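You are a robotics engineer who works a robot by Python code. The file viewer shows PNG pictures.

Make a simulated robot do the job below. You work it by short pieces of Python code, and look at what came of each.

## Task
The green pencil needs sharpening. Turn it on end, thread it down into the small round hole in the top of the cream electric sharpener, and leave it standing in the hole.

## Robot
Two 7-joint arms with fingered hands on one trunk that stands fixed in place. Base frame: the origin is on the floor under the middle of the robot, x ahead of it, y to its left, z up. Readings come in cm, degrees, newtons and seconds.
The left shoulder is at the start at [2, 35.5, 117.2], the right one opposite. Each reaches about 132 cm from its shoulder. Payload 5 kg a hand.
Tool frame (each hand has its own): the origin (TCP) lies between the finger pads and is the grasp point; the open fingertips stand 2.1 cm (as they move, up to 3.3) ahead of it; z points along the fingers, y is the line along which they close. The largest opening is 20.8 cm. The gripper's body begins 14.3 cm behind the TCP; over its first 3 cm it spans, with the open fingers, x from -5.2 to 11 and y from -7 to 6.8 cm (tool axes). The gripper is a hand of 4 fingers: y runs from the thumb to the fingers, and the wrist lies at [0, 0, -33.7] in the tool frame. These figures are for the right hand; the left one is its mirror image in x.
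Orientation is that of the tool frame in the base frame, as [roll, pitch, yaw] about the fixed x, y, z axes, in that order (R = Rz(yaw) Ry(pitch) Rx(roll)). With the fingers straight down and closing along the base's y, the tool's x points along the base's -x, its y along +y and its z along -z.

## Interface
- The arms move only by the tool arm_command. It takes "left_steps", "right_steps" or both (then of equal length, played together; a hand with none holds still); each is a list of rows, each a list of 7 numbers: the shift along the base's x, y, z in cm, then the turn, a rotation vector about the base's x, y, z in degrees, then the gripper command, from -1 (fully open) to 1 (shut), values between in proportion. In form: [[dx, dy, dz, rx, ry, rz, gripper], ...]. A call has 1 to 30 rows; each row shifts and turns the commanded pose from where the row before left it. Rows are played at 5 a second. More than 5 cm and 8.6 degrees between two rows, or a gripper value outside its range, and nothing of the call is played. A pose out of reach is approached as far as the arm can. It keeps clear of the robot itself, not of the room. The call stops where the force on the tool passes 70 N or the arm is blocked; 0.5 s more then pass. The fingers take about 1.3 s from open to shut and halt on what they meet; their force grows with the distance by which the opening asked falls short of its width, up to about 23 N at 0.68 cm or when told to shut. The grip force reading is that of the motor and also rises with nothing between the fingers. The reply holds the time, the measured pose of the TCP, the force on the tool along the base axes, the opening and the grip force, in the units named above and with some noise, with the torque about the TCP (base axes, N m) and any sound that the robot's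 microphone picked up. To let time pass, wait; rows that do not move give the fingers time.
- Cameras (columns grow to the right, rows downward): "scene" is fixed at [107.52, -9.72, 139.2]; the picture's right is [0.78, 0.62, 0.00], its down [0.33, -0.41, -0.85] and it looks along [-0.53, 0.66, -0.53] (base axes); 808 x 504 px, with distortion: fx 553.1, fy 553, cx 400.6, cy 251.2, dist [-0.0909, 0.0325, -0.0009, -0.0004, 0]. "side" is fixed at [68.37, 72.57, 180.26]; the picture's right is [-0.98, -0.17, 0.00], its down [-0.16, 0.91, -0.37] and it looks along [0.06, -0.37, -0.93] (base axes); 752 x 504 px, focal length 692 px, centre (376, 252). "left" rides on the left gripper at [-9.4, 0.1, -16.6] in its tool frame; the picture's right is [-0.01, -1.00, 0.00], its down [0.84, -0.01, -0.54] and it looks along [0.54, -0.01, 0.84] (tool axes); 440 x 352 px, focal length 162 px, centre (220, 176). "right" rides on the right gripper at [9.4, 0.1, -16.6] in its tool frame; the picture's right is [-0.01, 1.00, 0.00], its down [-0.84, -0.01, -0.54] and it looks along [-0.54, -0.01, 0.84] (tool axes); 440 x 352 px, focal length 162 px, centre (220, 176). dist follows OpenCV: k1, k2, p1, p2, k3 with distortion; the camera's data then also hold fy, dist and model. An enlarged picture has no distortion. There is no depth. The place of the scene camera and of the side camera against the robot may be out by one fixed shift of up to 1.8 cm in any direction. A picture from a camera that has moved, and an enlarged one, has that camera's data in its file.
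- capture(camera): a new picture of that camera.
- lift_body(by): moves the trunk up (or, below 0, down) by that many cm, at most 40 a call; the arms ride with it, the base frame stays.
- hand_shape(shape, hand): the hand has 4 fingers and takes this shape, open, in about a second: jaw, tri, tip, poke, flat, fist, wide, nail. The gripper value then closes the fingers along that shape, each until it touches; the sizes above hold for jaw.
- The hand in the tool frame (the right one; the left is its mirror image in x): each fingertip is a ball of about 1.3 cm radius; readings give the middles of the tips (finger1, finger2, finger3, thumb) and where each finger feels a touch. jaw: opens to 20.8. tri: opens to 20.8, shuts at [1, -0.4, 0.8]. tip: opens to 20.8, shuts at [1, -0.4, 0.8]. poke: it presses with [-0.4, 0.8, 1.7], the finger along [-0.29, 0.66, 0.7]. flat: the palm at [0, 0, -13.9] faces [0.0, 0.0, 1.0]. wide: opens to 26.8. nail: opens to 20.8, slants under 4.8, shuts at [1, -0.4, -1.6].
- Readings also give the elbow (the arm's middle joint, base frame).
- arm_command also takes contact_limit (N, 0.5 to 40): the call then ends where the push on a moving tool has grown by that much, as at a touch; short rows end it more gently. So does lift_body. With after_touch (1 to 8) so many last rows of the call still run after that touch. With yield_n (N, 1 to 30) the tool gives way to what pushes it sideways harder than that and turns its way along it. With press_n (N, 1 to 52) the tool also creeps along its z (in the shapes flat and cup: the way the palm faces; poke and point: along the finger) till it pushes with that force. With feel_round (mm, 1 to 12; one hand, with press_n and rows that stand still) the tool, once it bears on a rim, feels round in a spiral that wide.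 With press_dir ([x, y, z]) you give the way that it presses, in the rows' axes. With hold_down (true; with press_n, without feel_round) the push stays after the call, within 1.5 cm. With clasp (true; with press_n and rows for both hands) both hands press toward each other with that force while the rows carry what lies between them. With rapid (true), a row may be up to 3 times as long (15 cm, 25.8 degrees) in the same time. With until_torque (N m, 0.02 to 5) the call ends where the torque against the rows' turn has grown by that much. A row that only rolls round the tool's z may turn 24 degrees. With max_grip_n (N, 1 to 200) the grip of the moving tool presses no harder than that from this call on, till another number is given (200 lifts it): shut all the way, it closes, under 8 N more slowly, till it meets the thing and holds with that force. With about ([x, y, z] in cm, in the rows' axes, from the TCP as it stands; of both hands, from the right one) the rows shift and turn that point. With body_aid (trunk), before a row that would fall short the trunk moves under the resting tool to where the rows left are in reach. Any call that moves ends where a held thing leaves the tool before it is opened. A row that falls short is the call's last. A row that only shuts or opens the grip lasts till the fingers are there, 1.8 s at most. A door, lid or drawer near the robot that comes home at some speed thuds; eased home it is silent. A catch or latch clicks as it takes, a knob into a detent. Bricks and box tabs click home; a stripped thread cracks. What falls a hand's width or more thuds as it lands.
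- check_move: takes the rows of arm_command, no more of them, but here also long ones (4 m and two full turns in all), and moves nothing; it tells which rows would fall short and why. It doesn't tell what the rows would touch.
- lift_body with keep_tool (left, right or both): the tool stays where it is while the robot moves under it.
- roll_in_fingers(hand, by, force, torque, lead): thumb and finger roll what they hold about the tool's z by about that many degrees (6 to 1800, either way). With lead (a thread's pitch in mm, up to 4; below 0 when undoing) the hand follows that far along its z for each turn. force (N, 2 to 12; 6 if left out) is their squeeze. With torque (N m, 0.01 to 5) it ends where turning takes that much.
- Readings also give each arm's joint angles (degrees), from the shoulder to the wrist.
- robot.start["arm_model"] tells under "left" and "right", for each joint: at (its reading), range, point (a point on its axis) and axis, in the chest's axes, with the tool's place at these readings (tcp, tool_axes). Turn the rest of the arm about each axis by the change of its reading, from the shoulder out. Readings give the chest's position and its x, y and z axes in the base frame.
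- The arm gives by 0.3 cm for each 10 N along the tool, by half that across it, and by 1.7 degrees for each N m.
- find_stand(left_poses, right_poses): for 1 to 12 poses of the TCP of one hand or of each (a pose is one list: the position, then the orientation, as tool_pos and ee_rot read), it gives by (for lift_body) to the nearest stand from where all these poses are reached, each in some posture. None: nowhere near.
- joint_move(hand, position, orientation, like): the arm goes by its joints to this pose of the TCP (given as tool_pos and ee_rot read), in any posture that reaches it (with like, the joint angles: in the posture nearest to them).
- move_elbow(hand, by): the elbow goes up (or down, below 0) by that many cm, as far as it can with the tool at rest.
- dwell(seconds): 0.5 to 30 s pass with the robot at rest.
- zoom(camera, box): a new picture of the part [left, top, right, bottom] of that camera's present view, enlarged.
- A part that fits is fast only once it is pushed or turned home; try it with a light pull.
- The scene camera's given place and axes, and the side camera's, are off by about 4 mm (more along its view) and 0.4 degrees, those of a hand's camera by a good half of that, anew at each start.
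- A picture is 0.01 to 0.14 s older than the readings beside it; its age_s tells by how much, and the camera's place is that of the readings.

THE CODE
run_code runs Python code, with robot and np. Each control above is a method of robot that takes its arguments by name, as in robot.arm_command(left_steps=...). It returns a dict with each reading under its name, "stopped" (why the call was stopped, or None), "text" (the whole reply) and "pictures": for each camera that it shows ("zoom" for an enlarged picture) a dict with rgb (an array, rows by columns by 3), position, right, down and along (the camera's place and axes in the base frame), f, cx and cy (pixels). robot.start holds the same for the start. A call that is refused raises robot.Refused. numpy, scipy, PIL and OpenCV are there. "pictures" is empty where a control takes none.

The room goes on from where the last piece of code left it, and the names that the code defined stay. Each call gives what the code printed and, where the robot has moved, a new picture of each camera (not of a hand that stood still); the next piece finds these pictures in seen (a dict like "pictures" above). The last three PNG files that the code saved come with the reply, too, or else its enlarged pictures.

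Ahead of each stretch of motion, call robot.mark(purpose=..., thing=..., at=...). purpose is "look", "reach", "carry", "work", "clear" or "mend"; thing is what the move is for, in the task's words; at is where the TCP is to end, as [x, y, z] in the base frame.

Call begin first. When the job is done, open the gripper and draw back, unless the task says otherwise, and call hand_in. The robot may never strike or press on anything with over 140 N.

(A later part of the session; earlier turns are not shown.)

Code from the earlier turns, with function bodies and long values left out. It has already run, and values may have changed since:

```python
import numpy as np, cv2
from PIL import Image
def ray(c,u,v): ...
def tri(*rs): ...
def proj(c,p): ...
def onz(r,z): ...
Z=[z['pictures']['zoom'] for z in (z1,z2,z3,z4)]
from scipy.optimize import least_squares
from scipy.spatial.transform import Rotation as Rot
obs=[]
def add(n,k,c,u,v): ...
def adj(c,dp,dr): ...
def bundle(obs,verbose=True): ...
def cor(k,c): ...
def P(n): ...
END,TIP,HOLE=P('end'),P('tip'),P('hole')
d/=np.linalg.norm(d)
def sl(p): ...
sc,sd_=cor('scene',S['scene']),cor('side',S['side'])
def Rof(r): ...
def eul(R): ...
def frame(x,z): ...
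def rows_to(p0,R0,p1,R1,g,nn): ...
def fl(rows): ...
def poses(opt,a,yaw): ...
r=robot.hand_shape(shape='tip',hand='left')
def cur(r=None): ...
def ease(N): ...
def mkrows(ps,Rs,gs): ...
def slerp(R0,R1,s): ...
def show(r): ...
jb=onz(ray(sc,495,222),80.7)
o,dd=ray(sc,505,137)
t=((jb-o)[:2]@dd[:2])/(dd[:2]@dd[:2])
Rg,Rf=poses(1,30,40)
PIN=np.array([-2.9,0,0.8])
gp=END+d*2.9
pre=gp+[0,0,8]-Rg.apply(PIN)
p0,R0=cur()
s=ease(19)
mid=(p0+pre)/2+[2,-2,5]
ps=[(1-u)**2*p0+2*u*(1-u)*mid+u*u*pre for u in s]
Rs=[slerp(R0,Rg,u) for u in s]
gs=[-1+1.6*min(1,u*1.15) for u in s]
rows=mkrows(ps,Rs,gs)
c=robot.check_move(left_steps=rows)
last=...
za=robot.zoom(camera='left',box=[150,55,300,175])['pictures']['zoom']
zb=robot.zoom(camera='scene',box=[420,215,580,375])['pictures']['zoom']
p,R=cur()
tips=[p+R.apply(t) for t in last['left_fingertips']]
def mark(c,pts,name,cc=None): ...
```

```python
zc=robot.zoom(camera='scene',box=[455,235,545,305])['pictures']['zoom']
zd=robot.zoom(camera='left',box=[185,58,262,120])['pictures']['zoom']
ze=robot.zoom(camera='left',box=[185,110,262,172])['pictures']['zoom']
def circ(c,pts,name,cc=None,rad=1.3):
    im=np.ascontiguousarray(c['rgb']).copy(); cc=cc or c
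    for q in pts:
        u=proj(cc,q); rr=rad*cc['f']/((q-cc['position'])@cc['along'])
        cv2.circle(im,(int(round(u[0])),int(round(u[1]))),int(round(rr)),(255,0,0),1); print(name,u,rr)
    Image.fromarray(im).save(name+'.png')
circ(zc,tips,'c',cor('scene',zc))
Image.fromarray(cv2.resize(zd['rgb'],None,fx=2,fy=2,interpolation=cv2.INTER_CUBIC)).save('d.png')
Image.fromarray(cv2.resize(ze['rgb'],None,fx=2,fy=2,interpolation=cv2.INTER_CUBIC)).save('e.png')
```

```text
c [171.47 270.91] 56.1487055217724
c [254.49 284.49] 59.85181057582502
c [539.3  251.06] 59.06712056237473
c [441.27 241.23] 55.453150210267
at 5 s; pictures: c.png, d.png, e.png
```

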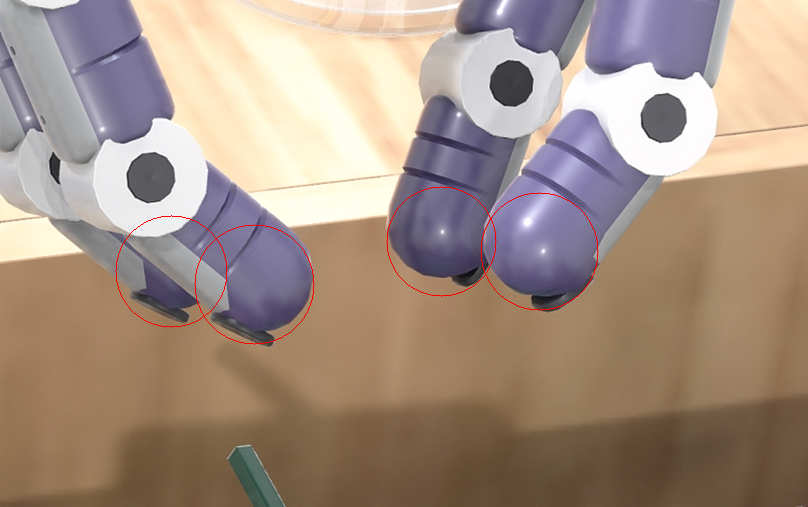

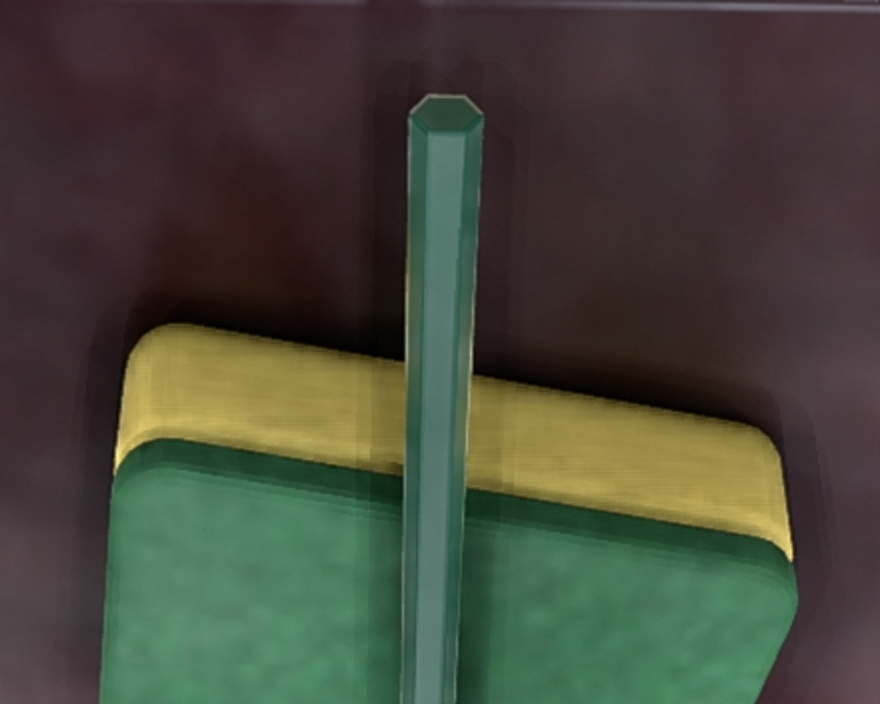

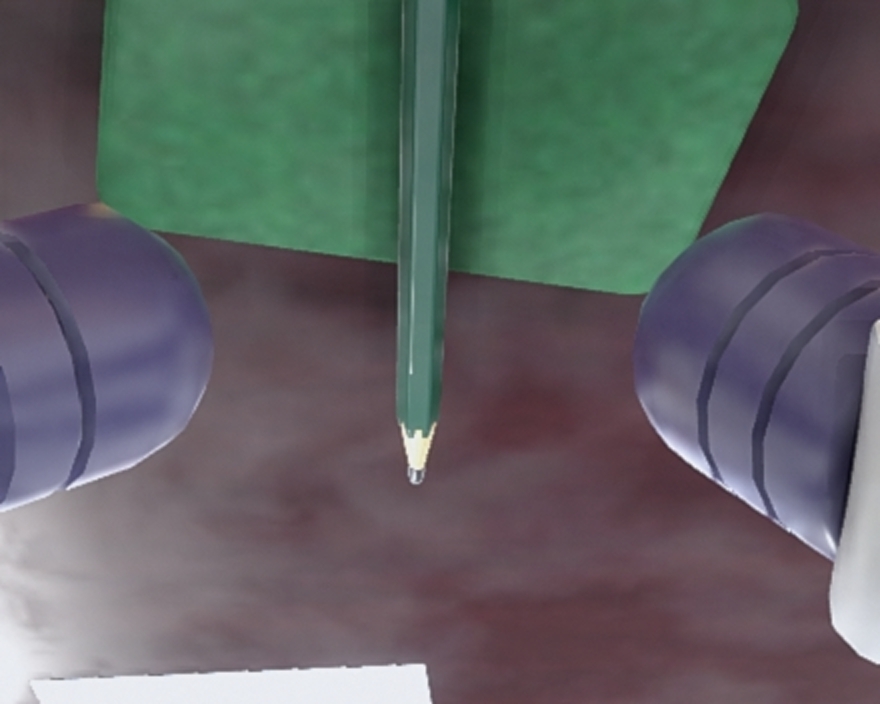

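```python
def adjc(c,dp,dr):
    # errors in the camera's own axes
    B=np.c_[c['right'],c['down'],c['along']]
    return adj(c,B@dp,B@dr)
known={}
def bundle2(obs,known,show=True):
    names=sorted({o[0] for o in obs}); keys=['side','scene','right','left']
    P0=[known[n] if n in known else tri(*[ray(o[2],o[3],o[4]) for o in obs if o[0]==n])[0] for n in names]
    def cams(x,k,c):
        i=keys.index(k); c=adjc(c,x[3+6*i:6+6*i],x[6+6*i:9+6*i])
        if k in('side','scene'): c['position']=c['position']+x[:3]
        return c
    def res(x):
        r=list(x[:3]/1.0)
        for i,k in enumerate(keys):
            s=1 if i<2 else 0.55
            r+=list(x[3+6*i:6+6*i]/(np.array([.25,.25,.45])*s))+list(x[6+6*i:9+6*i]/(0.27*s))
        for n,k,c,u,v in obs:
            p=x[27+3*names.index(n):30+3*names.index(n)]
            sg=max(1.5,0.035*c['f']/((p-c['position'])@c['along']))
            r+=list((proj(cams(x,k,c),p)-[u,v])/sg)
        for n in known:
            if n in names: r+=list((x[27+3*names.index(n):30+3*names.index(n)]-known[n])/0.08)
        return np.array(r)
    sol=least_squares(res,np.r_[np.zeros(27),np.ravel(P0)])
    x=sol.x; sd=np.sqrt(np.diag(np.linalg.inv(sol.jac.T@sol.jac)))
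    if show:
        print('shift',x[:3],sd[:3]); print(x[3:27].reshape(4,6))
        for i,n in enumerate(names): print(n,x[27+3*i:30+3*i],sd[27+3*i:30+3*i])
        print('res',sol.fun[27:].round(1))
    return x,names,cams
obs=[o for o in obs if not(o[0]=='TR' and o[1]=='left')]
add('end','left',zd,223,57); add('tip','left',ze,208,241)
known.update(f2=tips[2],f3=tips[3],f1=tips[1],f0=tips[0])
add('f2','scene',zc,540,239); add('f3','scene',zc,441,225); add('f1','scene',zc,256,274)
add('f0','left',ze,35,175); add('f3','left',ze,390,180)
bx,bn,bc=bundle2(obs,known)
END,TIP,HOLE=P('end'),P('tip'),P('hole')
print(END,TIP,HOLE,np.linalg.norm(TIP-END))
```

```text
shift [ 0.6  -0.89 -0.2 ] [0.32 0.32 0.35]
[[-0.   -0.06 -0.16 -0.03  0.06  0.09]
 [ 0.01  0.08  0.05 -0.23  0.05 -0.23]
 [-0.01 -0.06  0.3   0.22 -0.02 -0.03]
 [-0.05 -0.11  0.48  0.02 -0.    0.08]]
BL [57.85 32.56 76.68] [0.08 0.09 0.11]
BR [65.76 26.19 76.58] [0.08 0.1  0.11]
TL [62.22 37.97 76.66] [0.07 0.08 0.1 ]
TR [70.1  31.61 76.53] [0.08 0.09 0.11]
end [69.44 60.36 78.81] [0.05 0.05 0.08]
f0 [69.52 55.71 87.16] [0.06 0.07 0.06]
f1 [73.54 52.72 90.08] [0.05 0.07 0.06]
f2 [77.7  57.78 90.1 ] [0.06 0.07 0.06]
f3 [73.81 60.98 87.16] [0.05 0.05 0.05]
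hole [95.06 66.46 85.37] [0.1  0.09 0.1 ]
knob [73.3  41.21 81.26] [0.07 0.08 0.09]
pap [80.14 28.29 75.13] [0.1  0.11 0.16]
pap2 [73.01 20.6  75.2 ] [0.12 0.13 0.17]
tip [82.7  49.67 78.6 ] [0.07 0.07 0.07]
res [-0.2 -0.2 -0.3 -0.1 -0.1 -0.1 -0.5 -0.5 -0.3 -0.  -0.  -0.1  0.  -0.4  0.4  0.3  0.7  0.5 -0.1  1.6 -0.2  3.  -0.1  0.1 -0.4 -0.  -0.1  0.3 -0.3
 -0.6 -0.4  0.1 -0.2 -0.1  0.  -0.3  0.9 -0.2  0.3  0.4  0.4  0.2 -0.4 -0.1 -0.2 -0.3 -0.1 -1.  -0.4 -0.  -0.2 -0.2  0.1 -0.4  0.5 -0.  -0.1 -0.7
  0.3 -0.9 -0.1 -0.1  0.2 -0.2  0.4  0.5 -0.2 -0.   0.4  0.2 -0.1 -0.  -0.2 -0.   0.7  0.2 -0.3 -0.1  0.7 -0.2 -1.  -0.3  0.4  0.2  0.  -0.1  1.1
  0.9  0.7  0.2 -0.2 -1.  -1.3  0.5]
[69.44 60.36 78.81] [82.7  49.67 78.6 ] [95.06 66.46 85.37] 17.036355060395895
at 5 s; pictures: none, as the robot has not moved
```

```python
d=TIP-END; d[2]=0; d/=np.linalg.norm(d); n=np.array([-d[1],d[0],0])
gp=END+d*2.7; gp[2]=78.72
p0,R0=cur()
ft=np.array(last['left_fingertips']); PIN=(ft[0]+ft[3])/2; print(PIN)
tg=gp-R0.apply(PIN)
robot.mark(purpose='reach',thing='green pencil',at=[float(v) for v in tg])
s=ease(8)
rows=mkrows([p0+(tg-p0)*u for u in s],[R0]*len(s),[0.6+0.14*u for u in s])
last=robot.arm_command(left_steps=rows); show(last)
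p,R=cur(); ft=np.array(last['left_fingertips']); print('pinch',p+R.apply((ft[0]+ft[3])/2),gp)
zf=robot.zoom(camera='left',box=[170,110,270,190])['pictures']['zoom']
zg=robot.zoom(camera='scene',box=[445,265,545,370])['pictures']['zoom']
```

```text
[-2.92  0.01  0.83]
rows 8 max step 1.55 0.0
stopped None
time 7.3
left_tool_pos [73.24, 57.55, 80.91]
left_ee_rot [-179.9, -30.1, -39.0]
left_wrist_force [0.7, -0.6, 0.6]
left_moment [0.0, 0.03, 0.0]
left_finger_gap 2.78
left_finger_force 0.1
left_shape tip
left_fingertips [[-2.93, 2.6, 0.76], [2.91, 2.62, 0.86], [2.94, -2.68, 0.82], [-2.97, -2.72, 0.83]]
left_joint angles [-39.6, 120.2, 12.5, 103.0, -52.6, 28.7, 58.2]
left_elbow [21.36, 79.18, 134.95]
left joints allow a turn about the tool's z of [240.0, -180.0]
pinch [71.61 58.95 78.74] [71.54 58.67 78.72]
at 7 s; pictures: scene, left, side, 050_zoom.png, 051_zoom.png
```

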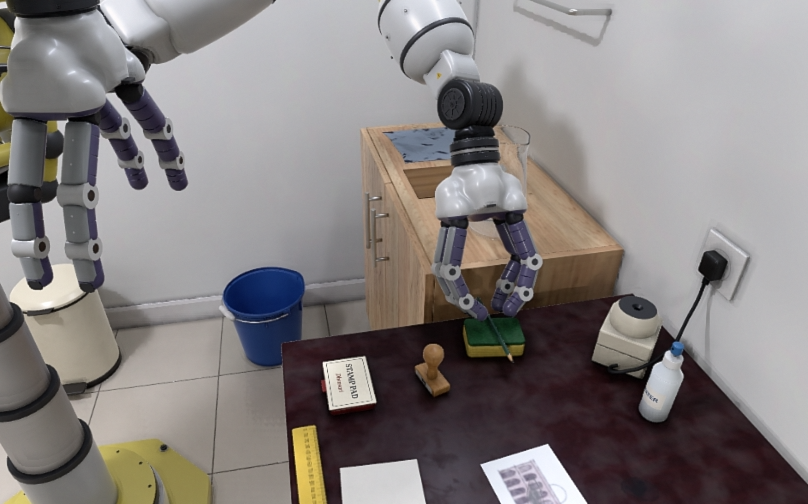

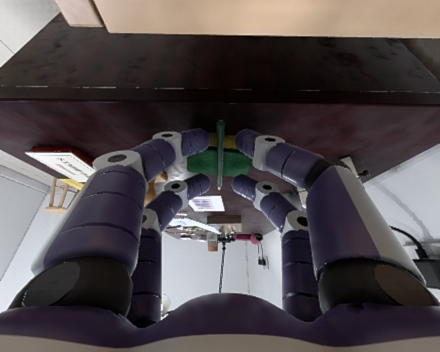

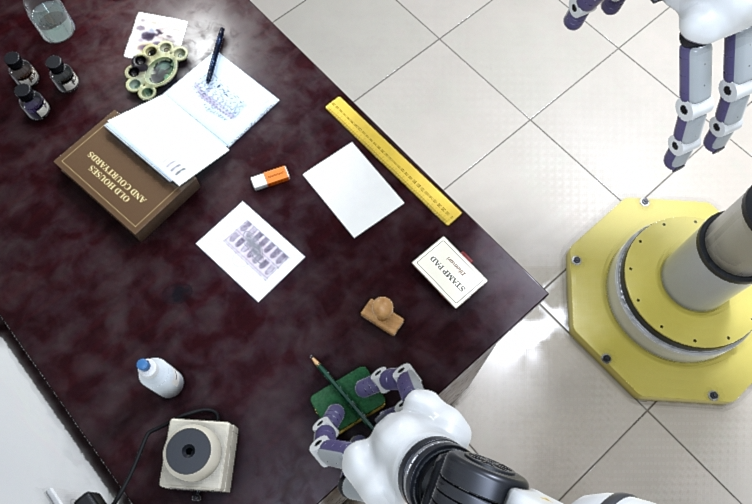

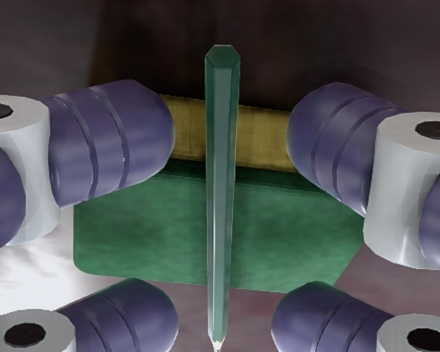

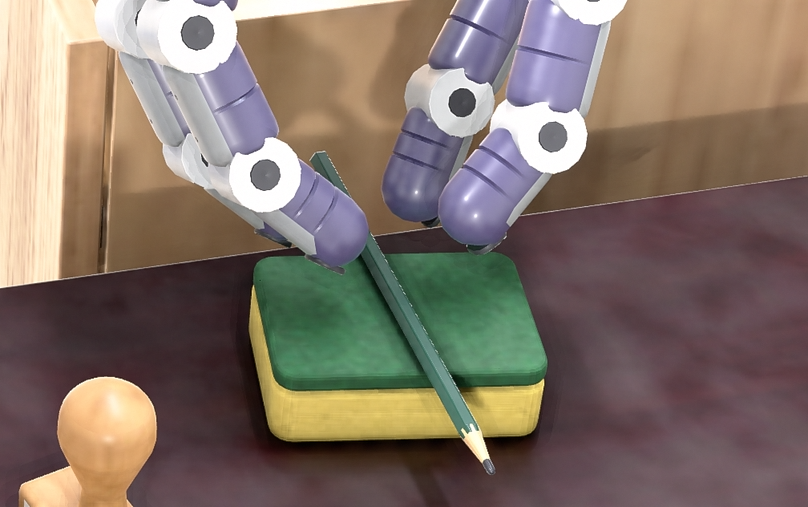

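```python
print(proj(cor('left',zf),END),proj(cor('left',zf),gp),proj(cor('scene',zg),p+R.apply(ft[3])),proj(cor('scene',zg),END))
dl=-0.22*n
rows=[list(dl*0.6)+[0,0,0,0.80],list(dl*0.4)+[0,0,0,0.85],[0,0,0,0,0,0,0.89],[0,0,0,0,0,0,0.93],[0,0,0,0,0,0,0.97],[0,0,0,0,0,0,1.0]]
last=robot.arm_command(left_steps=fl(rows)); print(last['text'])
zf=robot.zoom(camera='left',box=[170,110,270,200])['pictures']['zoom']
zg=robot.zoom(camera='scene',box=[445,265,545,370])['pictures']['zoom']
```

```text
[222.3   61.55] [220.74 139.82] [415.98 189.44] [318.47 156.15]
time: 10.3
left_tool_pos: [73.04, 57.14, 80.81]
left_ee_rot: [-179.9, -29.9, -38.9]
left_wrist_force: [0.1, -0.4, 0.6]
left_mean force: [0.22, 0.07, -0.03]
left_moment: [0.0, -0.01, 0.03]
left_finger_gap: 0.02
left_finger_force: 14.1
left_shape: tip
left_fingertips: [[-2.93, 1.02, 0.76], [2.9, 0.92, 0.91], [2.94, -1.12, 0.81], [-2.87, -1.1, 0.86]]
left_joint angles: [-39.4, 120.5, 12.3, 103.3, -52.8, 28.4, 58.7]
left_elbow: [21.52, 78.95, 135.48]
right_tool_pos: [44.91, 12.92, 107.01]
right_ee_rot: [-180.0, 0.0, -144.5]
right_wrist_force: [0.0, 0.1, 0.5]
right_mean force: [-0.19, -0.22, 0.14]
right_moment: [0.02, 0.0, -0.03]
right_finger_gap: 20.8
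right_finger_force: 0.0
right_shape: jaw
right_fingertips: [[2.89, 11.6, 0.85], [-2.91, 11.59, 0.84], [-2.89, -11.62, 0.87], [2.88, -11.71, 0.73]]
right_joint angles: [105.5, 1.1, -77.0, 99.8, -72.3, 100.0, 156.5]
right_elbow: [51.03, -32.91, 131.52]
left joints allow a turn about the tool's z of: [240.0, -180.0]
trunk travel left (down, up): [-54.9, 7.2]
chest position: [0.02, 0.04, 117.1]
chest axes: [[1.0, 0.0, -0.0017], [0.0, 1.0, 0.0], [0.0017, 0.0, 1.0]]
stopped in row 6 (left hand): the held thing left the tool; the commanded pose is now the measured one
at 10 s; pictures: scene, left, side, 054_zoom.png, 055_zoom.png
```

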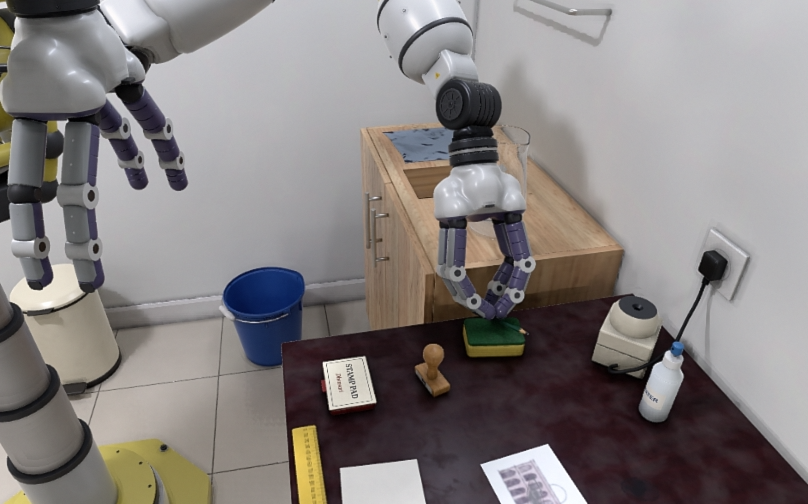

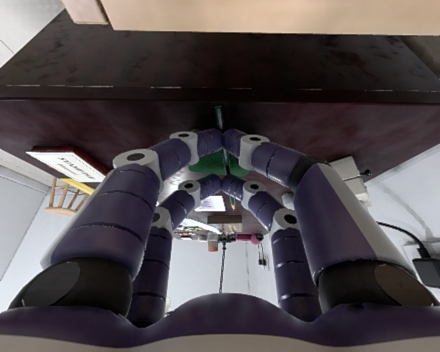

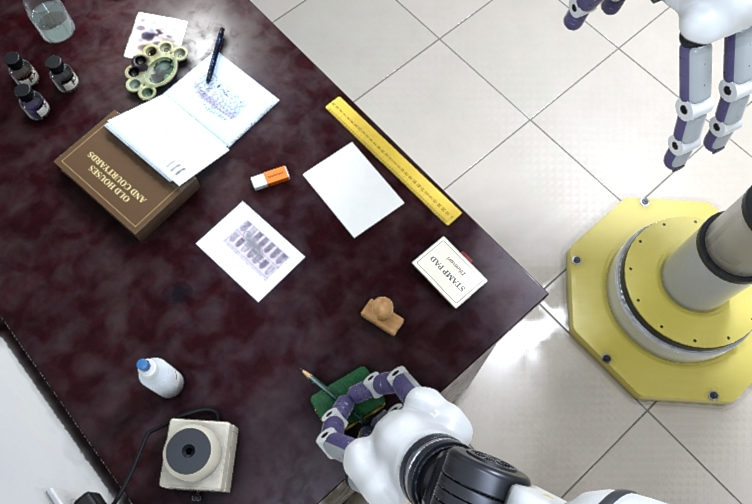

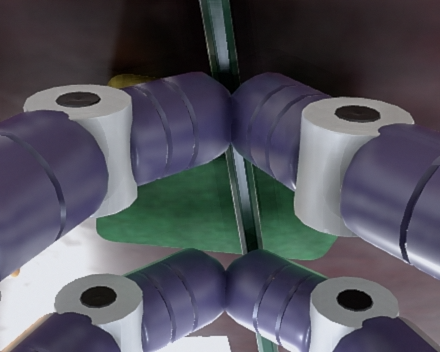

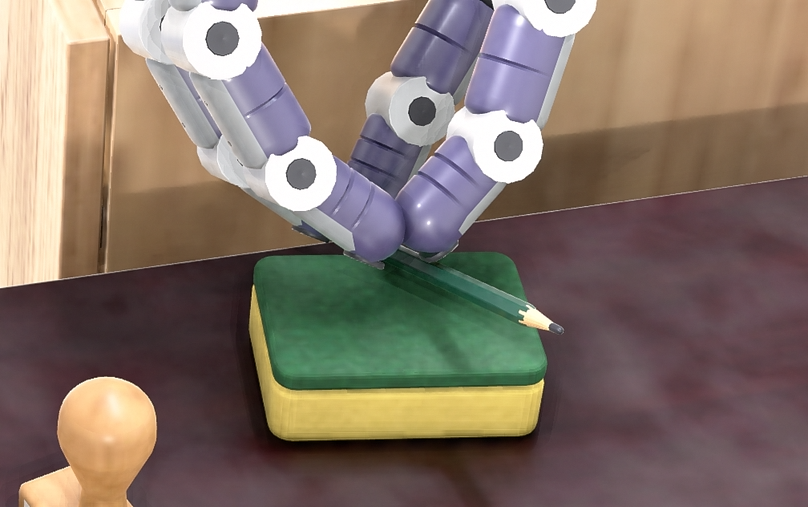

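```python
zh=robot.zoom(camera='side',box=[290,345,400,445])['pictures']['zoom']
zi=robot.zoom(camera='left',box=[185,90,262,152])['pictures']['zoom']
zj=robot.zoom(camera='right',box=[232,212,302,268])['pictures']['zoom']
```

```text
at 10 s; pictures: 057_zoom.png, 058_zoom.png, 059_zoom.png
```

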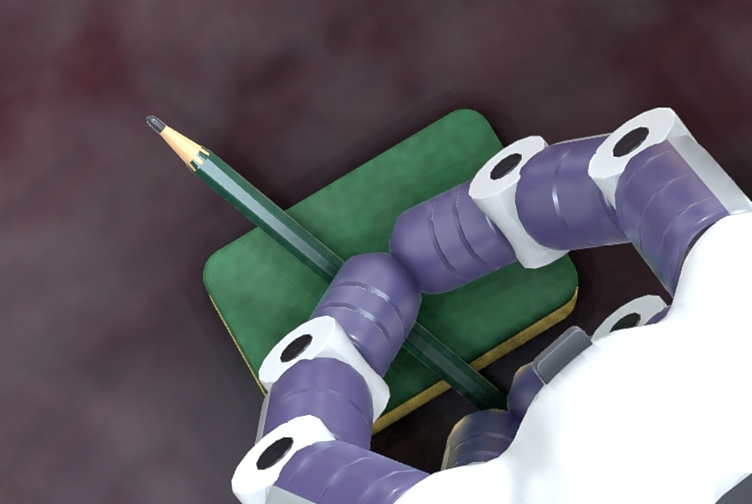

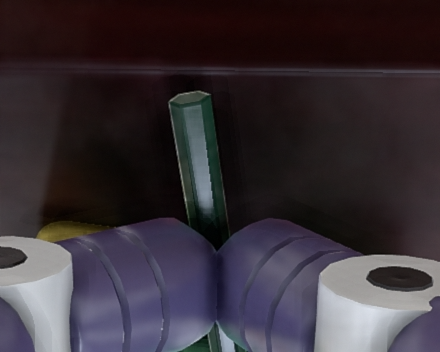

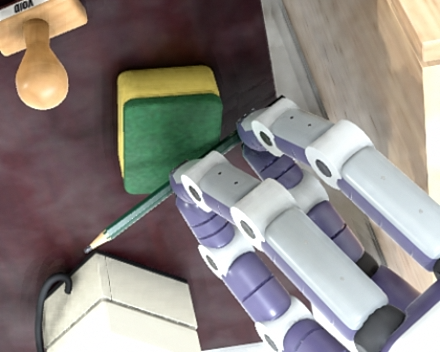

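```python
END0,TIP0=END.copy(),TIP.copy()
T1,e=tri(ray(cor('side',zh),149,119),ray(cor('scene',zg),563,331),ray(cor('right',zj),86,251)); print(T1,e,sl(T1))
# axis from planes
def plane(c,a,b):
    o,d1=ray(c,*a); _,d2=ray(c,*b); nn=np.cross(d1,d2); return nn/np.linalg.norm(nn)
N=np.array([plane(cor('side',zh),(149,119),(490,397)),plane(cor('scene',zg),(563,331),(400,257)),plane(cor('right',zj),(86,251),(238,138))])
ax=np.linalg.svd(N)[2][-1]; ax*=np.sign(ax@d); print(ax,N@ax,np.degrees(np.arcsin(ax[2])),np.degrees(np.arctan2(ax[1],ax[0])))
E1=T1-17.03*ax; print(E1,sl(E1),proj(cor('left',zi),E1))
o,dd=ray(cor('left',zi),190,99)
ts=np.linspace(10,25,1501); q=o+ts[:,None]*dd; err=np.abs(np.linalg.norm(q-T1,axis=1)-17.03); print(q[err.argmin()],err.min())
print('mid',sl((E1+T1)/2))
p,R=cur(); ft=np.array(last['left_fingertips']); print([sl(p+R.apply(t)) for t in ft])
cs=cor('side',Z[0])
for pp in [(330,409),(380,381),(420,357),(450,338),(500,306),(522,285),(230,246),(300,205),(330,187),(410,136)]:
    print(pp,sl(onz(ray(cs,*pp),78.35)))
```

```text
[83.2  52.62 82.88] [np.float64(0.06340997957908925), np.float64(0.07433383296351163), np.float64(0.04673567288180932)] [15.57  2.6  82.88]
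[ 0.84 -0.41  0.36] [-0.   -0.01  0.01] 21.294525161461703 -26.32262045790555
[68.98 59.65 76.69] [ 0.08 -0.84 76.69] [171.48 104.43]
[69.16 59.92 76.57] 0.00039045812980020855
mid [ 7.83  0.88 79.78]
[array([ 2.66, -1.27, 78.69]), array([ 7.79, -1.17, 81.47]), array([ 7.78,  0.87, 81.58]), array([ 2.77,  0.85, 78.64])]
(330, 409) [ 5.73  3.97 78.35]
(380, 381) [ 5.32  2.08 78.35]
(420, 357) [ 5.03  0.52 78.35]
(450, 338) [ 4.84 -0.68 78.35]
(500, 306) [ 4.52 -2.7  78.35]
(522, 285) [ 4.56 -3.75 78.35]
(230, 246) [12.28  3.03 78.35]
(300, 205) [11.77  0.27 78.35]
(330, 187) [11.56 -0.93 78.35]
(410, 136) [11.08 -4.22 78.35]
at 10 s; pictures: none, as the robot has not moved
```

```python
tips2=[p+R.apply(t) for t in ft]
zk=robot.zoom(camera='scene',box=[460,280,535,345])['pictures']['zoom']
def circ2(c,k,pts,name,line=None,sc_=1):
    cc=cor(k,c); im=cv2.resize(c['rgb'],None,fx=sc_,fy=sc_,interpolation=cv2.INTER_CUBIC)
    im=np.clip((im/255.)**0.7*255,0,255).astype(np.uint8)
    for q in pts:
        v=q-cc['position']; v/=np.linalg.norm(v); a=np.cross(v,[0,0,1]); a/=np.linalg.norm(a); b=np.cross(v,a)
        for t in np.linspace(0,2*np.pi,40,endpoint=False):
            u=(proj(cc,q+1.27*(a*np.cos(t)+b*np.sin(t)))+0.5)*sc_-0.5; cv2.circle(im,(int(round(u[0])),int(round(u[1]))),1,(255,0,0),-1)
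    if line is not None:
        for t in np.linspace(0,1,35):
            u=(proj(cc,line[0]*(1-t)+line[1]*t)+0.5)*sc_-0.5; cv2.circle(im,(int(round(u[0])),int(round(u[1]))),1,(255,255,0),-1)
    Image.fromarray(im).save(name+'.png')
circ2(zk,'scene',tips2,'a',(E1,T1)); circ2(zh,'side',tips2,'b',(E1,T1)); circ2(zj,'right',tips2,'c',(E1,T1),2)
```

```text
at 10 s; pictures: a.png, b.png, c.png
```

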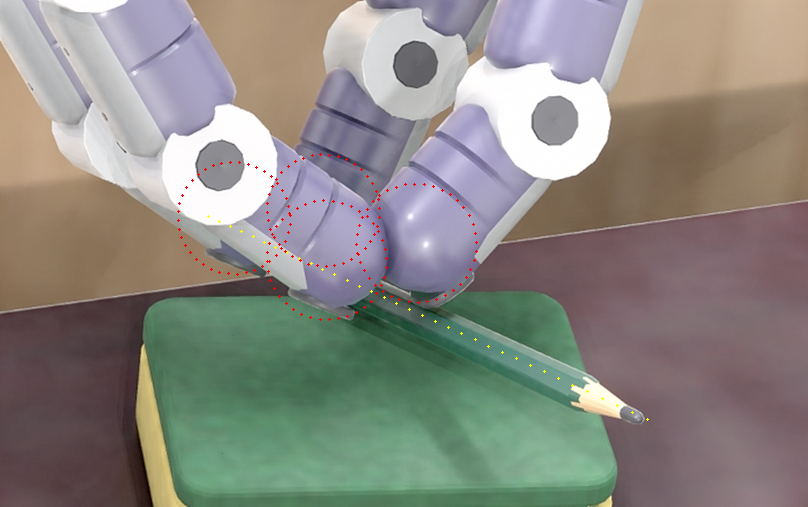

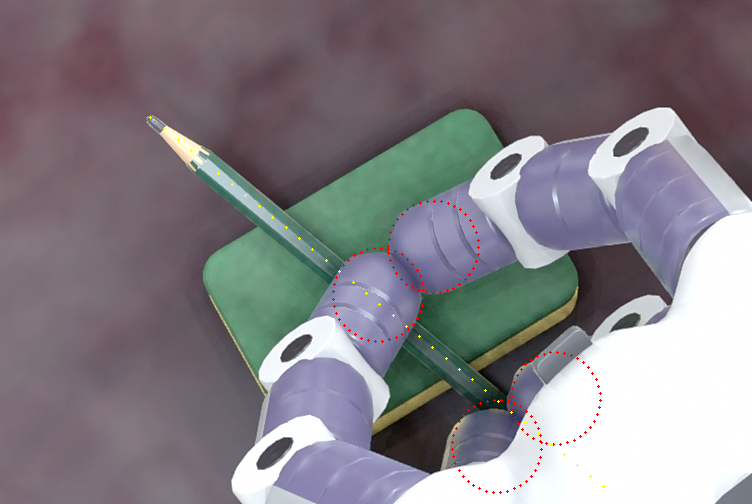

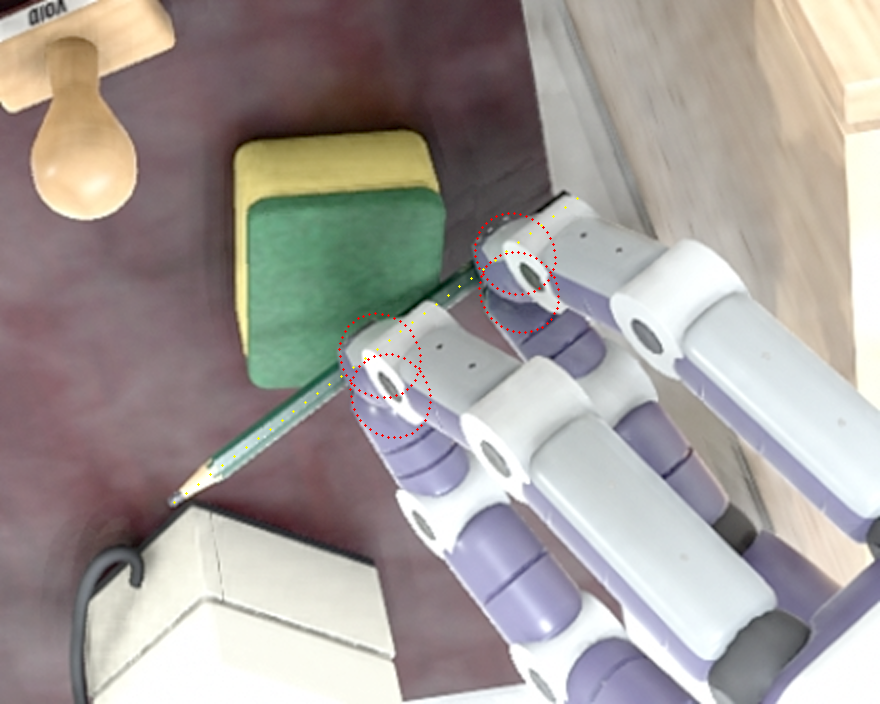

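```python
p0,R0=cur()
robot.mark(purpose='mend',thing='green pencil',at=[float(v) for v in p0+[0,0,2.8]])
rows=[[0,0,dz,0,0,0,g] for dz,g in [(0.25,1),(0.3,0.99),(0.3,0.98),(0.35,0.96),(0.45,0.92),(0.6,0.85),(0.55,0.75)]]
last=robot.arm_command(left_steps=fl(rows)); show(last)
zh=robot.zoom(camera='side',box=[290,345,400,445])['pictures']['zoom']
zi=robot.zoom(camera='left',box=[170,85,280,195])['pictures']['zoom']
zg=robot.zoom(camera='scene',box=[445,265,545,370])['pictures']['zoom']
```

```text
stopped None
time 12.2
left_tool_pos [73.2, 57.26, 83.84]
left_ee_rot [-179.9, -29.9, -38.9]
left_wrist_force [0.6, -0.6, 0.3]
left_moment [0.01, 0.02, 0.0]
left_finger_gap 2.71
left_finger_force 0.0
left_shape tip
left_fingertips [[-2.93, 2.58, 0.81], [2.91, 2.6, 0.77], [2.96, -2.59, 0.79], [-2.89, -2.66, 0.87]]
left_joint angles [-36.0, 120.6, 11.4, 103.8, -52.2, 30.7, 59.1]
left_elbow [20.75, 78.98, 136.53]
left joints allow a turn about the tool's z of [240.0, -170.0]
at 12 s; pictures: scene, left, side, 062_zoom.png, 063_zoom.png, 064_zoom.png
```

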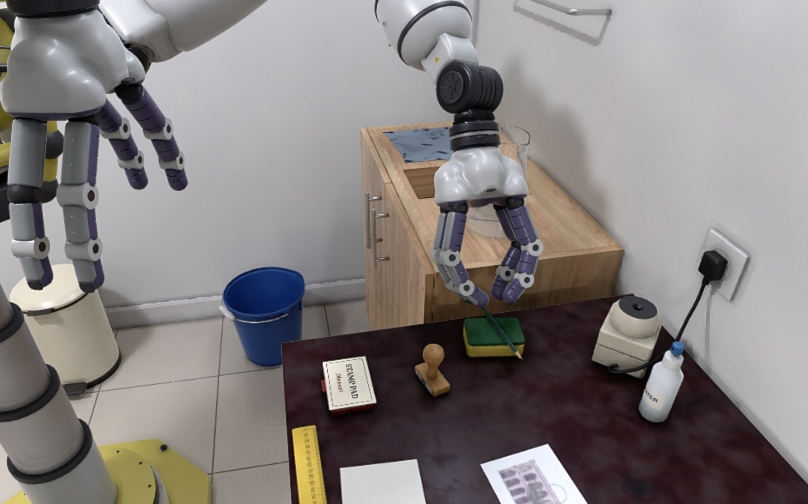

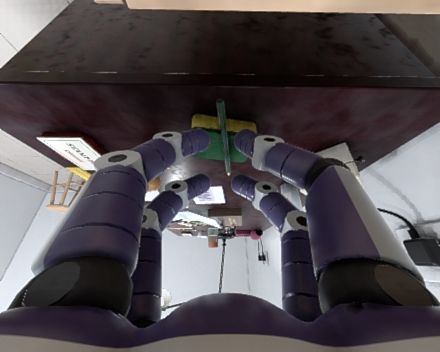

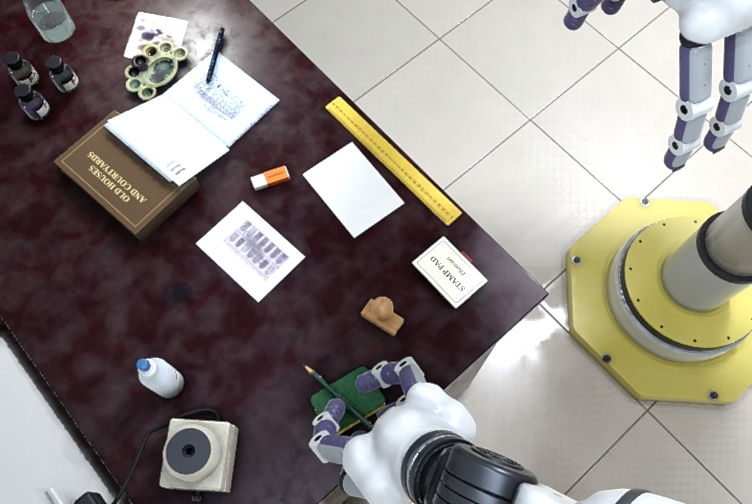

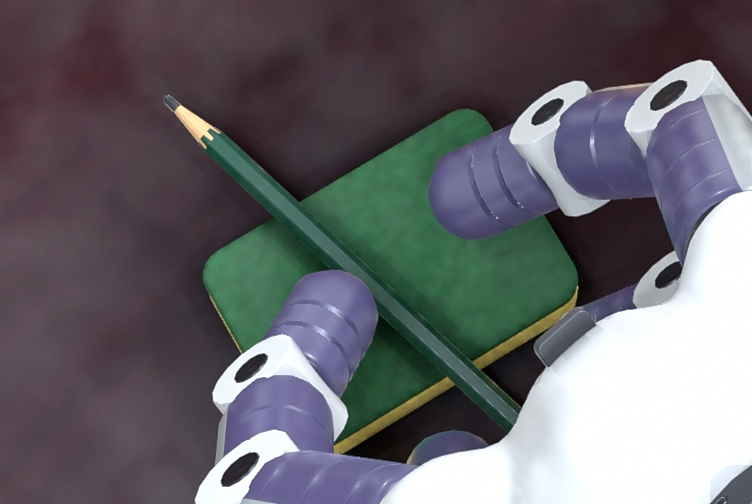

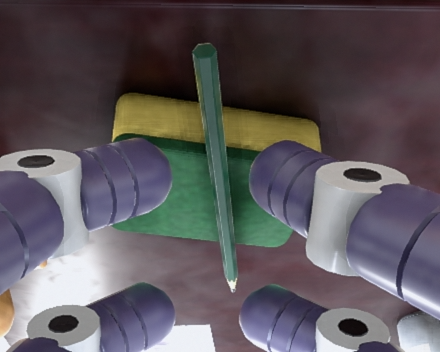

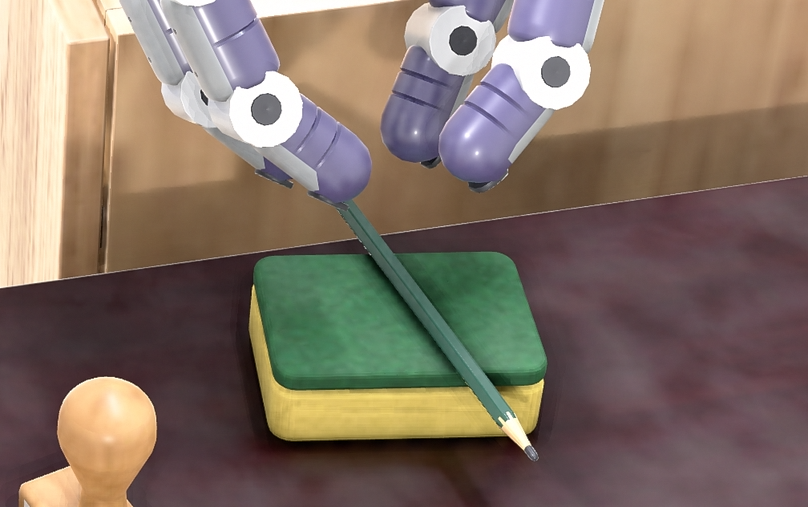

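```python
TIP,e=tri(ray(cor('side',zh),167,98),ray(cor('scene',zg),536,460),ray(cor('left',zi),233,292)); print(TIP,e)
END=onz(ray(cor('left',zi),204,50),78.72); print(END,np.linalg.norm(TIP-END))
print(onz(ray(cor('side',zh),505,414),78.72), onz(ray(cor('scene',zg),352,215),78.72))
d=TIP-END; d[2]=0; d/=np.linalg.norm(d); n=np.array([-d[1],d[0],0]); print(np.degrees(np.arctan2(d[1],d[0])))
print(sl(onz(ray(cor('side',zh),505,414),78.72)), sl(onz(ray(cor('scene',zg),352,215),78.72)))
for pp in [(330,409),(380,381),(420,357),(450,338),(500,306),(522,285),(211,272),(230,246),(300,205),(330,187),(410,136)]:
    print(pp,sl(onz(ray(cs,*pp),78.35)))
p0,R0=cur()
G=END+d*5.3; G[2]=78.3
import io,contextlib
for yaw in (30,40,50,60):
  for dz in (0,10,20):
    Rg,Rf=poses(1,0,yaw); up=np.array([0,0,dz])
    rows=rows_to(p0,R0,G+up,Rg,0.5,3)+rows_to(G+up,Rg,G+up+[0,0,8],Rg,1,2)+rows_to(G+up+[0,0,8],Rg,HOLE+up+[0,0,15],Rf,1,16)+rows_to(HOLE+up+[0,0,15],Rf,HOLE+up+[0,0,6],Rf,1,3)
    r=robot.check_move(left_steps=fl(rows))
    print(yaw,dz,r['text'].split('\n')[0][:140])
```

```text
[83.49 51.14 78.51] [np.float64(0.021340911480009047), np.float64(0.03985178381581125), np.float64(0.02317133072392067)]
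[68.99 60.27 78.72] 17.140307494789745
[72.05 58.4  78.72] [72.23 58.2  78.72]
-32.215301740149805
[ 3.59  0.05 78.72] [ 3.85 -0.02 78.72]
(330, 409) [ 6.49  3.6  78.35]
(380, 381) [ 5.86  1.77 78.35]
(420, 357) [ 5.39  0.25 78.35]
(450, 338) [ 5.06 -0.92 78.35]
(500, 306) [ 4.51 -2.88 78.35]
(522, 285) [ 4.43 -3.93 78.35]
(211, 272) [12.75  2.99 78.35]
(230, 246) [12.88  1.9  78.35]
(300, 205) [12.06 -0.78 78.35]
(330, 187) [11.71 -1.94 78.35]
(410, 136) [10.85 -5.16 78.35]
30 0 left hand would fall short: row 21, 22, 23, 24 (row 21: joint 2, 5 at its end (1 is at the shoulder); short by 1.4 cm and 8.0 degrees; anoth
30 10 left hand would fall short: row 21, 22, 23, 24 (row 21: joint 2, 5 at its end (1 is at the shoulder); short by 0.5 cm and 3.0 degrees; anoth
30 20 left hand would fall short: row 24 (row 24: joint 2, 5 at its end (1 is at the shoulder); short by 3.1 cm and 1.0 degrees; another posture o
40 0 left hand would fall short: row 23, 24 (row 23: joint 1, 2, 5 at its end (1 is at the shoulder); short by 1.2 cm and 1.0 degrees; another po
40 10 every row is in reach
40 20 every row is in reach
50 0 left hand would fall short: row 15, 16, 17, 18, 19, 20, 21, 22, 23, 24 (row 15: joint 1, 2 at its end (1 is at the shoulder); short by 1.6 c
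50 10 every row is in reach
50 20 every row is in reach
60 0 left hand would fall short: row 13, 14, 15, 16, 17, 18, 19, 20, 21, 22, 23, 24 (row 13: joint 1, 2 at its end (1 is at the shoulder); short 
60 10 left hand would fall short: row 15, 16, 17, 18, 19, 20, 21, 22, 23, 24 (row 15: joint 1, 2 at its end (1 is at the shoulder); short by 1.0 c
60 20 every row is in reach
at 12 s; pictures: scene, side
```

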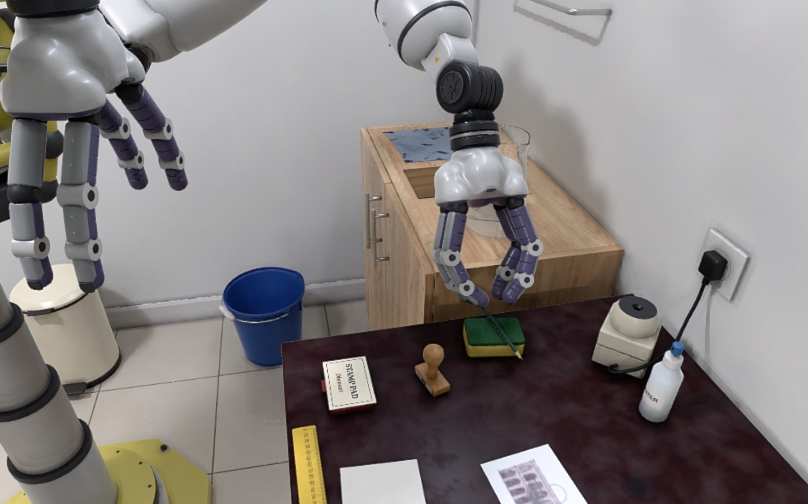

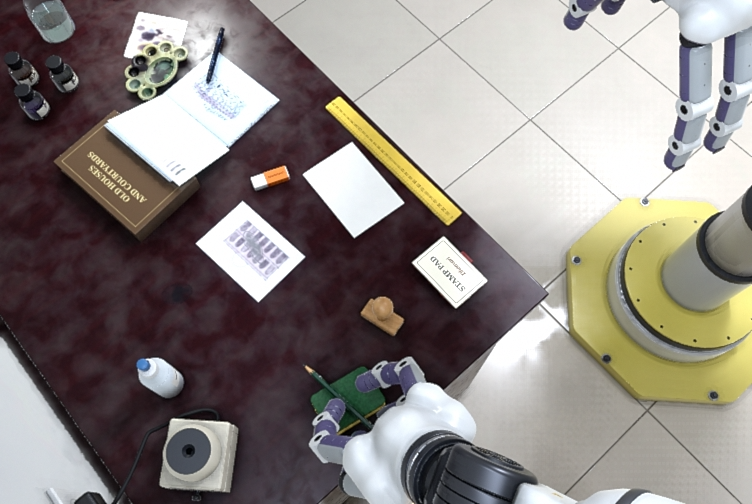

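```python
AM=robot.start['arm_model']['left']
def fk(q,chest):
    Rm=np.eye(3); t=np.zeros(3); pts=[]
    for i in range(7):
        a=np.array(AM['axis'][i]); a=a/np.linalg.norm(a); pt=np.array(AM['point'][i])
        pts.append(Rm@pt+t+chest)
        Ri=Rot.from_rotvec(a*np.radians(q[i]-AM['at'][i])).as_matrix()
        t=t+Rm@(pt-Ri@pt); Rm=Rm@Ri
    return Rm@np.array(AM['tcp'])+t+chest, Rot.from_matrix(Rm@np.array(AM['tool_axes']).T), pts
ch=np.array([0.03,0.03,117.1])
pp,RR,pts=fk(last['left_joint angles'],ch); print(pp,eul(RR),pts[3])
lo,hi=np.array(AM['range']).T
def ik(pt,Rt,ez,q0,chest=ch):
    def f(q):
        pp,RR,pts=fk(q,chest); return np.r_[pp-pt,(RR*Rt.inv()).as_rotvec(degrees=True)*0.5,(pts[3][2]-ez)*0.1]
    s_=least_squares(f,np.clip(q0,lo+.1,hi-.1),bounds=(lo,hi)); return s_.x,np.abs(s_.fun[:6]).max(),fk(s_.x,chest)[2][3]
Rg,Rf=poses(1,0,45)
q=np.array(last['left_joint angles'],float)
for ez in (135,128,120,112,105):
    q,e,el=ik(G,Rg,ez,q); print('grasp',ez,q.round(0),round(e,2),el)
    qq=q.copy()
    for u in np.linspace(0,1,6):
        qq,e,el=ik(G*(1-u)+(HOLE+[0,0,7])*u,slerp(Rg,Rf,u),ez,qq)
    print('   final',qq.round(0),round(e,2),el)
```

```text
[73.1  57.25 83.71] [np.float64(-179.92003825809564), np.float64(-30.07546863586319), np.float64(-38.86437159631919)] [ 20.6   79.05 136.46]
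grasp 135 [-56. 134.  30.  89. -63.  59.  81.] 0.0 [ 34.46  70.76 135.  ]
   final [ -66.  147.   24.   97. -160.   82.   51.] 1.57 [ 43.22  62.04 131.72]
grasp 128 [-66. 126.  48.  89. -75.  69.  86.] 0.0 [ 32.68  74.95 128.04]
   final [ -66.  147.   24.   97. -160.   82.   51.] 1.57 [ 43.22  62.04 131.72]
grasp 120 [-66. 126.  48.  90. -75.  69.  86.] 0.03 [ 32.62  75.01 128.02]
   final [ -66.  147.   24.   97. -160.   82.   51.] 1.57 [ 43.22  62.04 131.72]
grasp 112 [-66. 126.  48.  90. -75.  69.  86.] 0.06 [ 32.56  75.06 127.99]
   final [ -66.  147.   24.   97. -160.   82.   51.] 1.57 [ 43.22  62.04 131.72]
grasp 105 [-66. 126.  49.  90. -75.  69.  86.] 0.09 [ 32.5   75.11 127.97]
   final [ -66.  147.   24.   97. -160.   82.   51.] 1.57 [ 43.22  62.04 131.72]
at 12 s; pictures: none, as the robot has not moved
```

```python
for yaw in (45,50,55):
  for dz in (15,20,25):
    Rg,Rf=poses(1,0,yaw); up=np.array([0,0,dz])
    rows=rows_to(p0,R0,p0+up,R0,0.5,2)+rows_to(p0+up,R0,G+up,Rg,0.5,2)+rows_to(G+up,Rg,G+up+[0,0,8],Rg,1,1)+rows_to(G+up+[0,0,8],Rg,HOLE+up+[0,0,15],Rf,1,15)+rows_to(HOLE+up+[0,0,15],Rf,HOLE+up+[0,0,-15],Rf,1,10)
    r=robot.check_move(left_steps=fl(rows))
    print(yaw,dz,r['text'].split('\n')[0][:160])
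print(robot.find_stand(left_poses=[[float(v) for v in list(G)+eul(Rg)],[float(v) for v in list(HOLE+[0,0,6])+eul(Rf)]])['text'])
```

```text
45 15 left hand would fall short: row 26, 27, 28, 29, 30 (row 26: joint 1, 2 at its end (1 is at the shoulder); short by 1.0 cm and 0.0 degrees; another posture of th
45 20 left hand would fall short: row 28, 29, 30 (row 28: joint 1, 2 at its end (1 is at the shoulder); short by 1.8 cm and 0.0 degrees; another posture of the arm re
45 25 left hand would fall short: row 30 (row 30: joint 1, 2 at its end (1 is at the shoulder); short by 2.9 cm and 0.0 degrees; another posture of the arm reaches th
50 15 left hand would fall short: row 25, 26, 27, 28, 29, 30 (row 25: joint 1, 2 at its end (1 is at the shoulder); short by 1.1 cm and 0.0 degrees; another posture o
50 20 left hand would fall short: row 27, 28, 29, 30 (row 27: joint 1, 2 at its end (1 is at the shoulder); short by 2.1 cm and 0.0 degrees; another posture of the ar
50 25 left hand would fall short: row 29, 30 (row 29: joint 1, 2 at its end (1 is at the shoulder); short by 3.1 cm and 0.0 degrees; another posture of the arm reache
55 15 left hand would fall short: row 24, 25, 26, 27, 28, 29, 30 (row 24: joint 1, 2 at its end (1 is at the shoulder); short by 2.0 cm and 0.0 degrees; another postu
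55 20 left hand would fall short: row 26, 27, 28, 29, 30 (row 26: joint 1, 2 at its end (1 is at the shoulder); short by 3.1 cm and 0.0 degrees; another posture of th
55 25 left hand would fall short: row 27, 28, 29, 30 (row 27: joint 1, 2 at its end (1 is at the shoulder); short by 1.1 cm and 0.0 degrees; another posture of the ar
solution.py:74: UserWarning: Gimbal lock detected. Setting third angle to zero since it is not possible to uniquely determine all angles.
by: 0.0
at 12 s; pictures: scene, side
```

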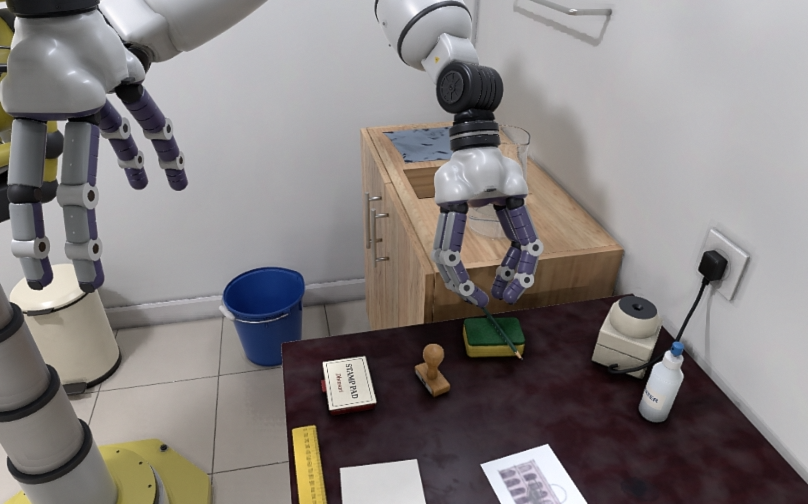

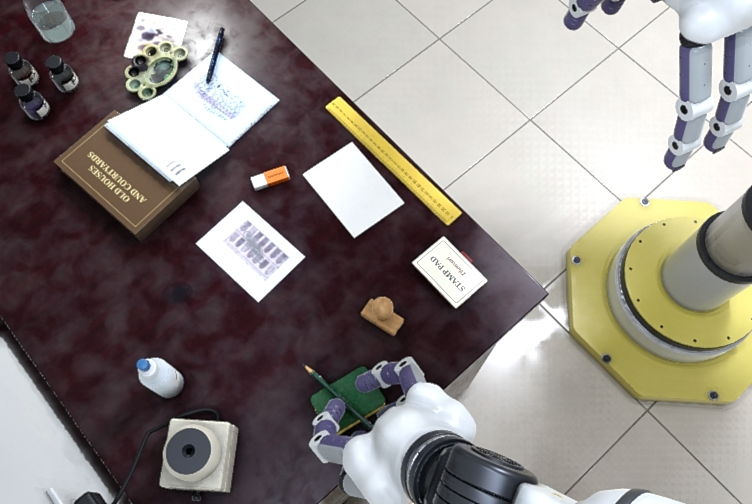

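```python
robot.mark(purpose='mend',thing='green pencil',at=[float(v) for v in G])
last=robot.hand_shape(shape='nail',hand='left'); show(last)
last=robot.lift_body(by=-20,keep_tool='left'); print(last['text'])
```

```text
stopped None
time 13.1
left_tool_pos [73.23, 57.29, 83.87]
left_ee_rot [-179.9, -29.9, -38.9]
left_wrist_force [-0.7, 1.0, -0.5]
left_moment [0.03, -0.01, -0.03]
left_finger_gap 19.36
left_finger_force 0.1
left_shape nail
left_fingertips [[-2.95, 11.61, 0.9], [2.94, 11.65, 0.94], [2.91, -11.66, 0.82], [-2.95, -11.41, 0.99]]
left_joint angles [-36.0, 120.6, 11.5, 103.7, -52.2, 30.8, 59.0]
left_elbow [20.66, 79.07, 136.62]
time: 17.1
left_tool_pos: [73.03, 57.14, 83.73]
left_ee_rot: [-180.0, -30.1, -38.9]
left_wrist_force: [-0.4, -0.3, -0.4]
left_moment: [0.0, 0.01, 0.0]
left_finger_gap: 20.71
left_finger_force: 0.1
left_shape: nail
left_fingertips: [[-2.91, 11.77, 0.91], [3.0, 11.7, 0.85], [2.92, -11.71, 0.92], [-2.86, -11.76, 0.8]]
left_joint angles: [-14.6, 121.9, 11.6, 102.6, -47.4, 48.8, 61.7]
left_elbow: [14.76, 78.24, 122.22]
right_tool_pos: [44.99, 12.86, 87.17]
right_ee_rot: [-180.0, 0.1, -144.5]
right_wrist_force: [0.1, 0.8, -0.8]
right_moment: [0.01, 0.0, 0.02]
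right_finger_gap: 20.8
right_finger_force: 0.1
right_shape: jaw
right_fingertips: [[2.89, 11.6, 0.85], [-2.91, 11.59, 0.84], [-2.89, -11.62, 0.87], [2.88, -11.71, 0.73]]
right_joint angles: [114.7, 2.2, -82.7, 101.0, -66.9, 93.3, 155.4]
right_elbow: [50.32, -33.78, 116.48]
trunk travel left (down, up): [-34.9, 27.2]
chest position: [1.17, 0.11, 97.1]
chest axes: [[0.9988, 0.0, -0.0482], [0.0, 1.0, 0.0], [0.0482, 0.0, 0.9988]]
at 17 s; pictures: scene, right, left, side
```

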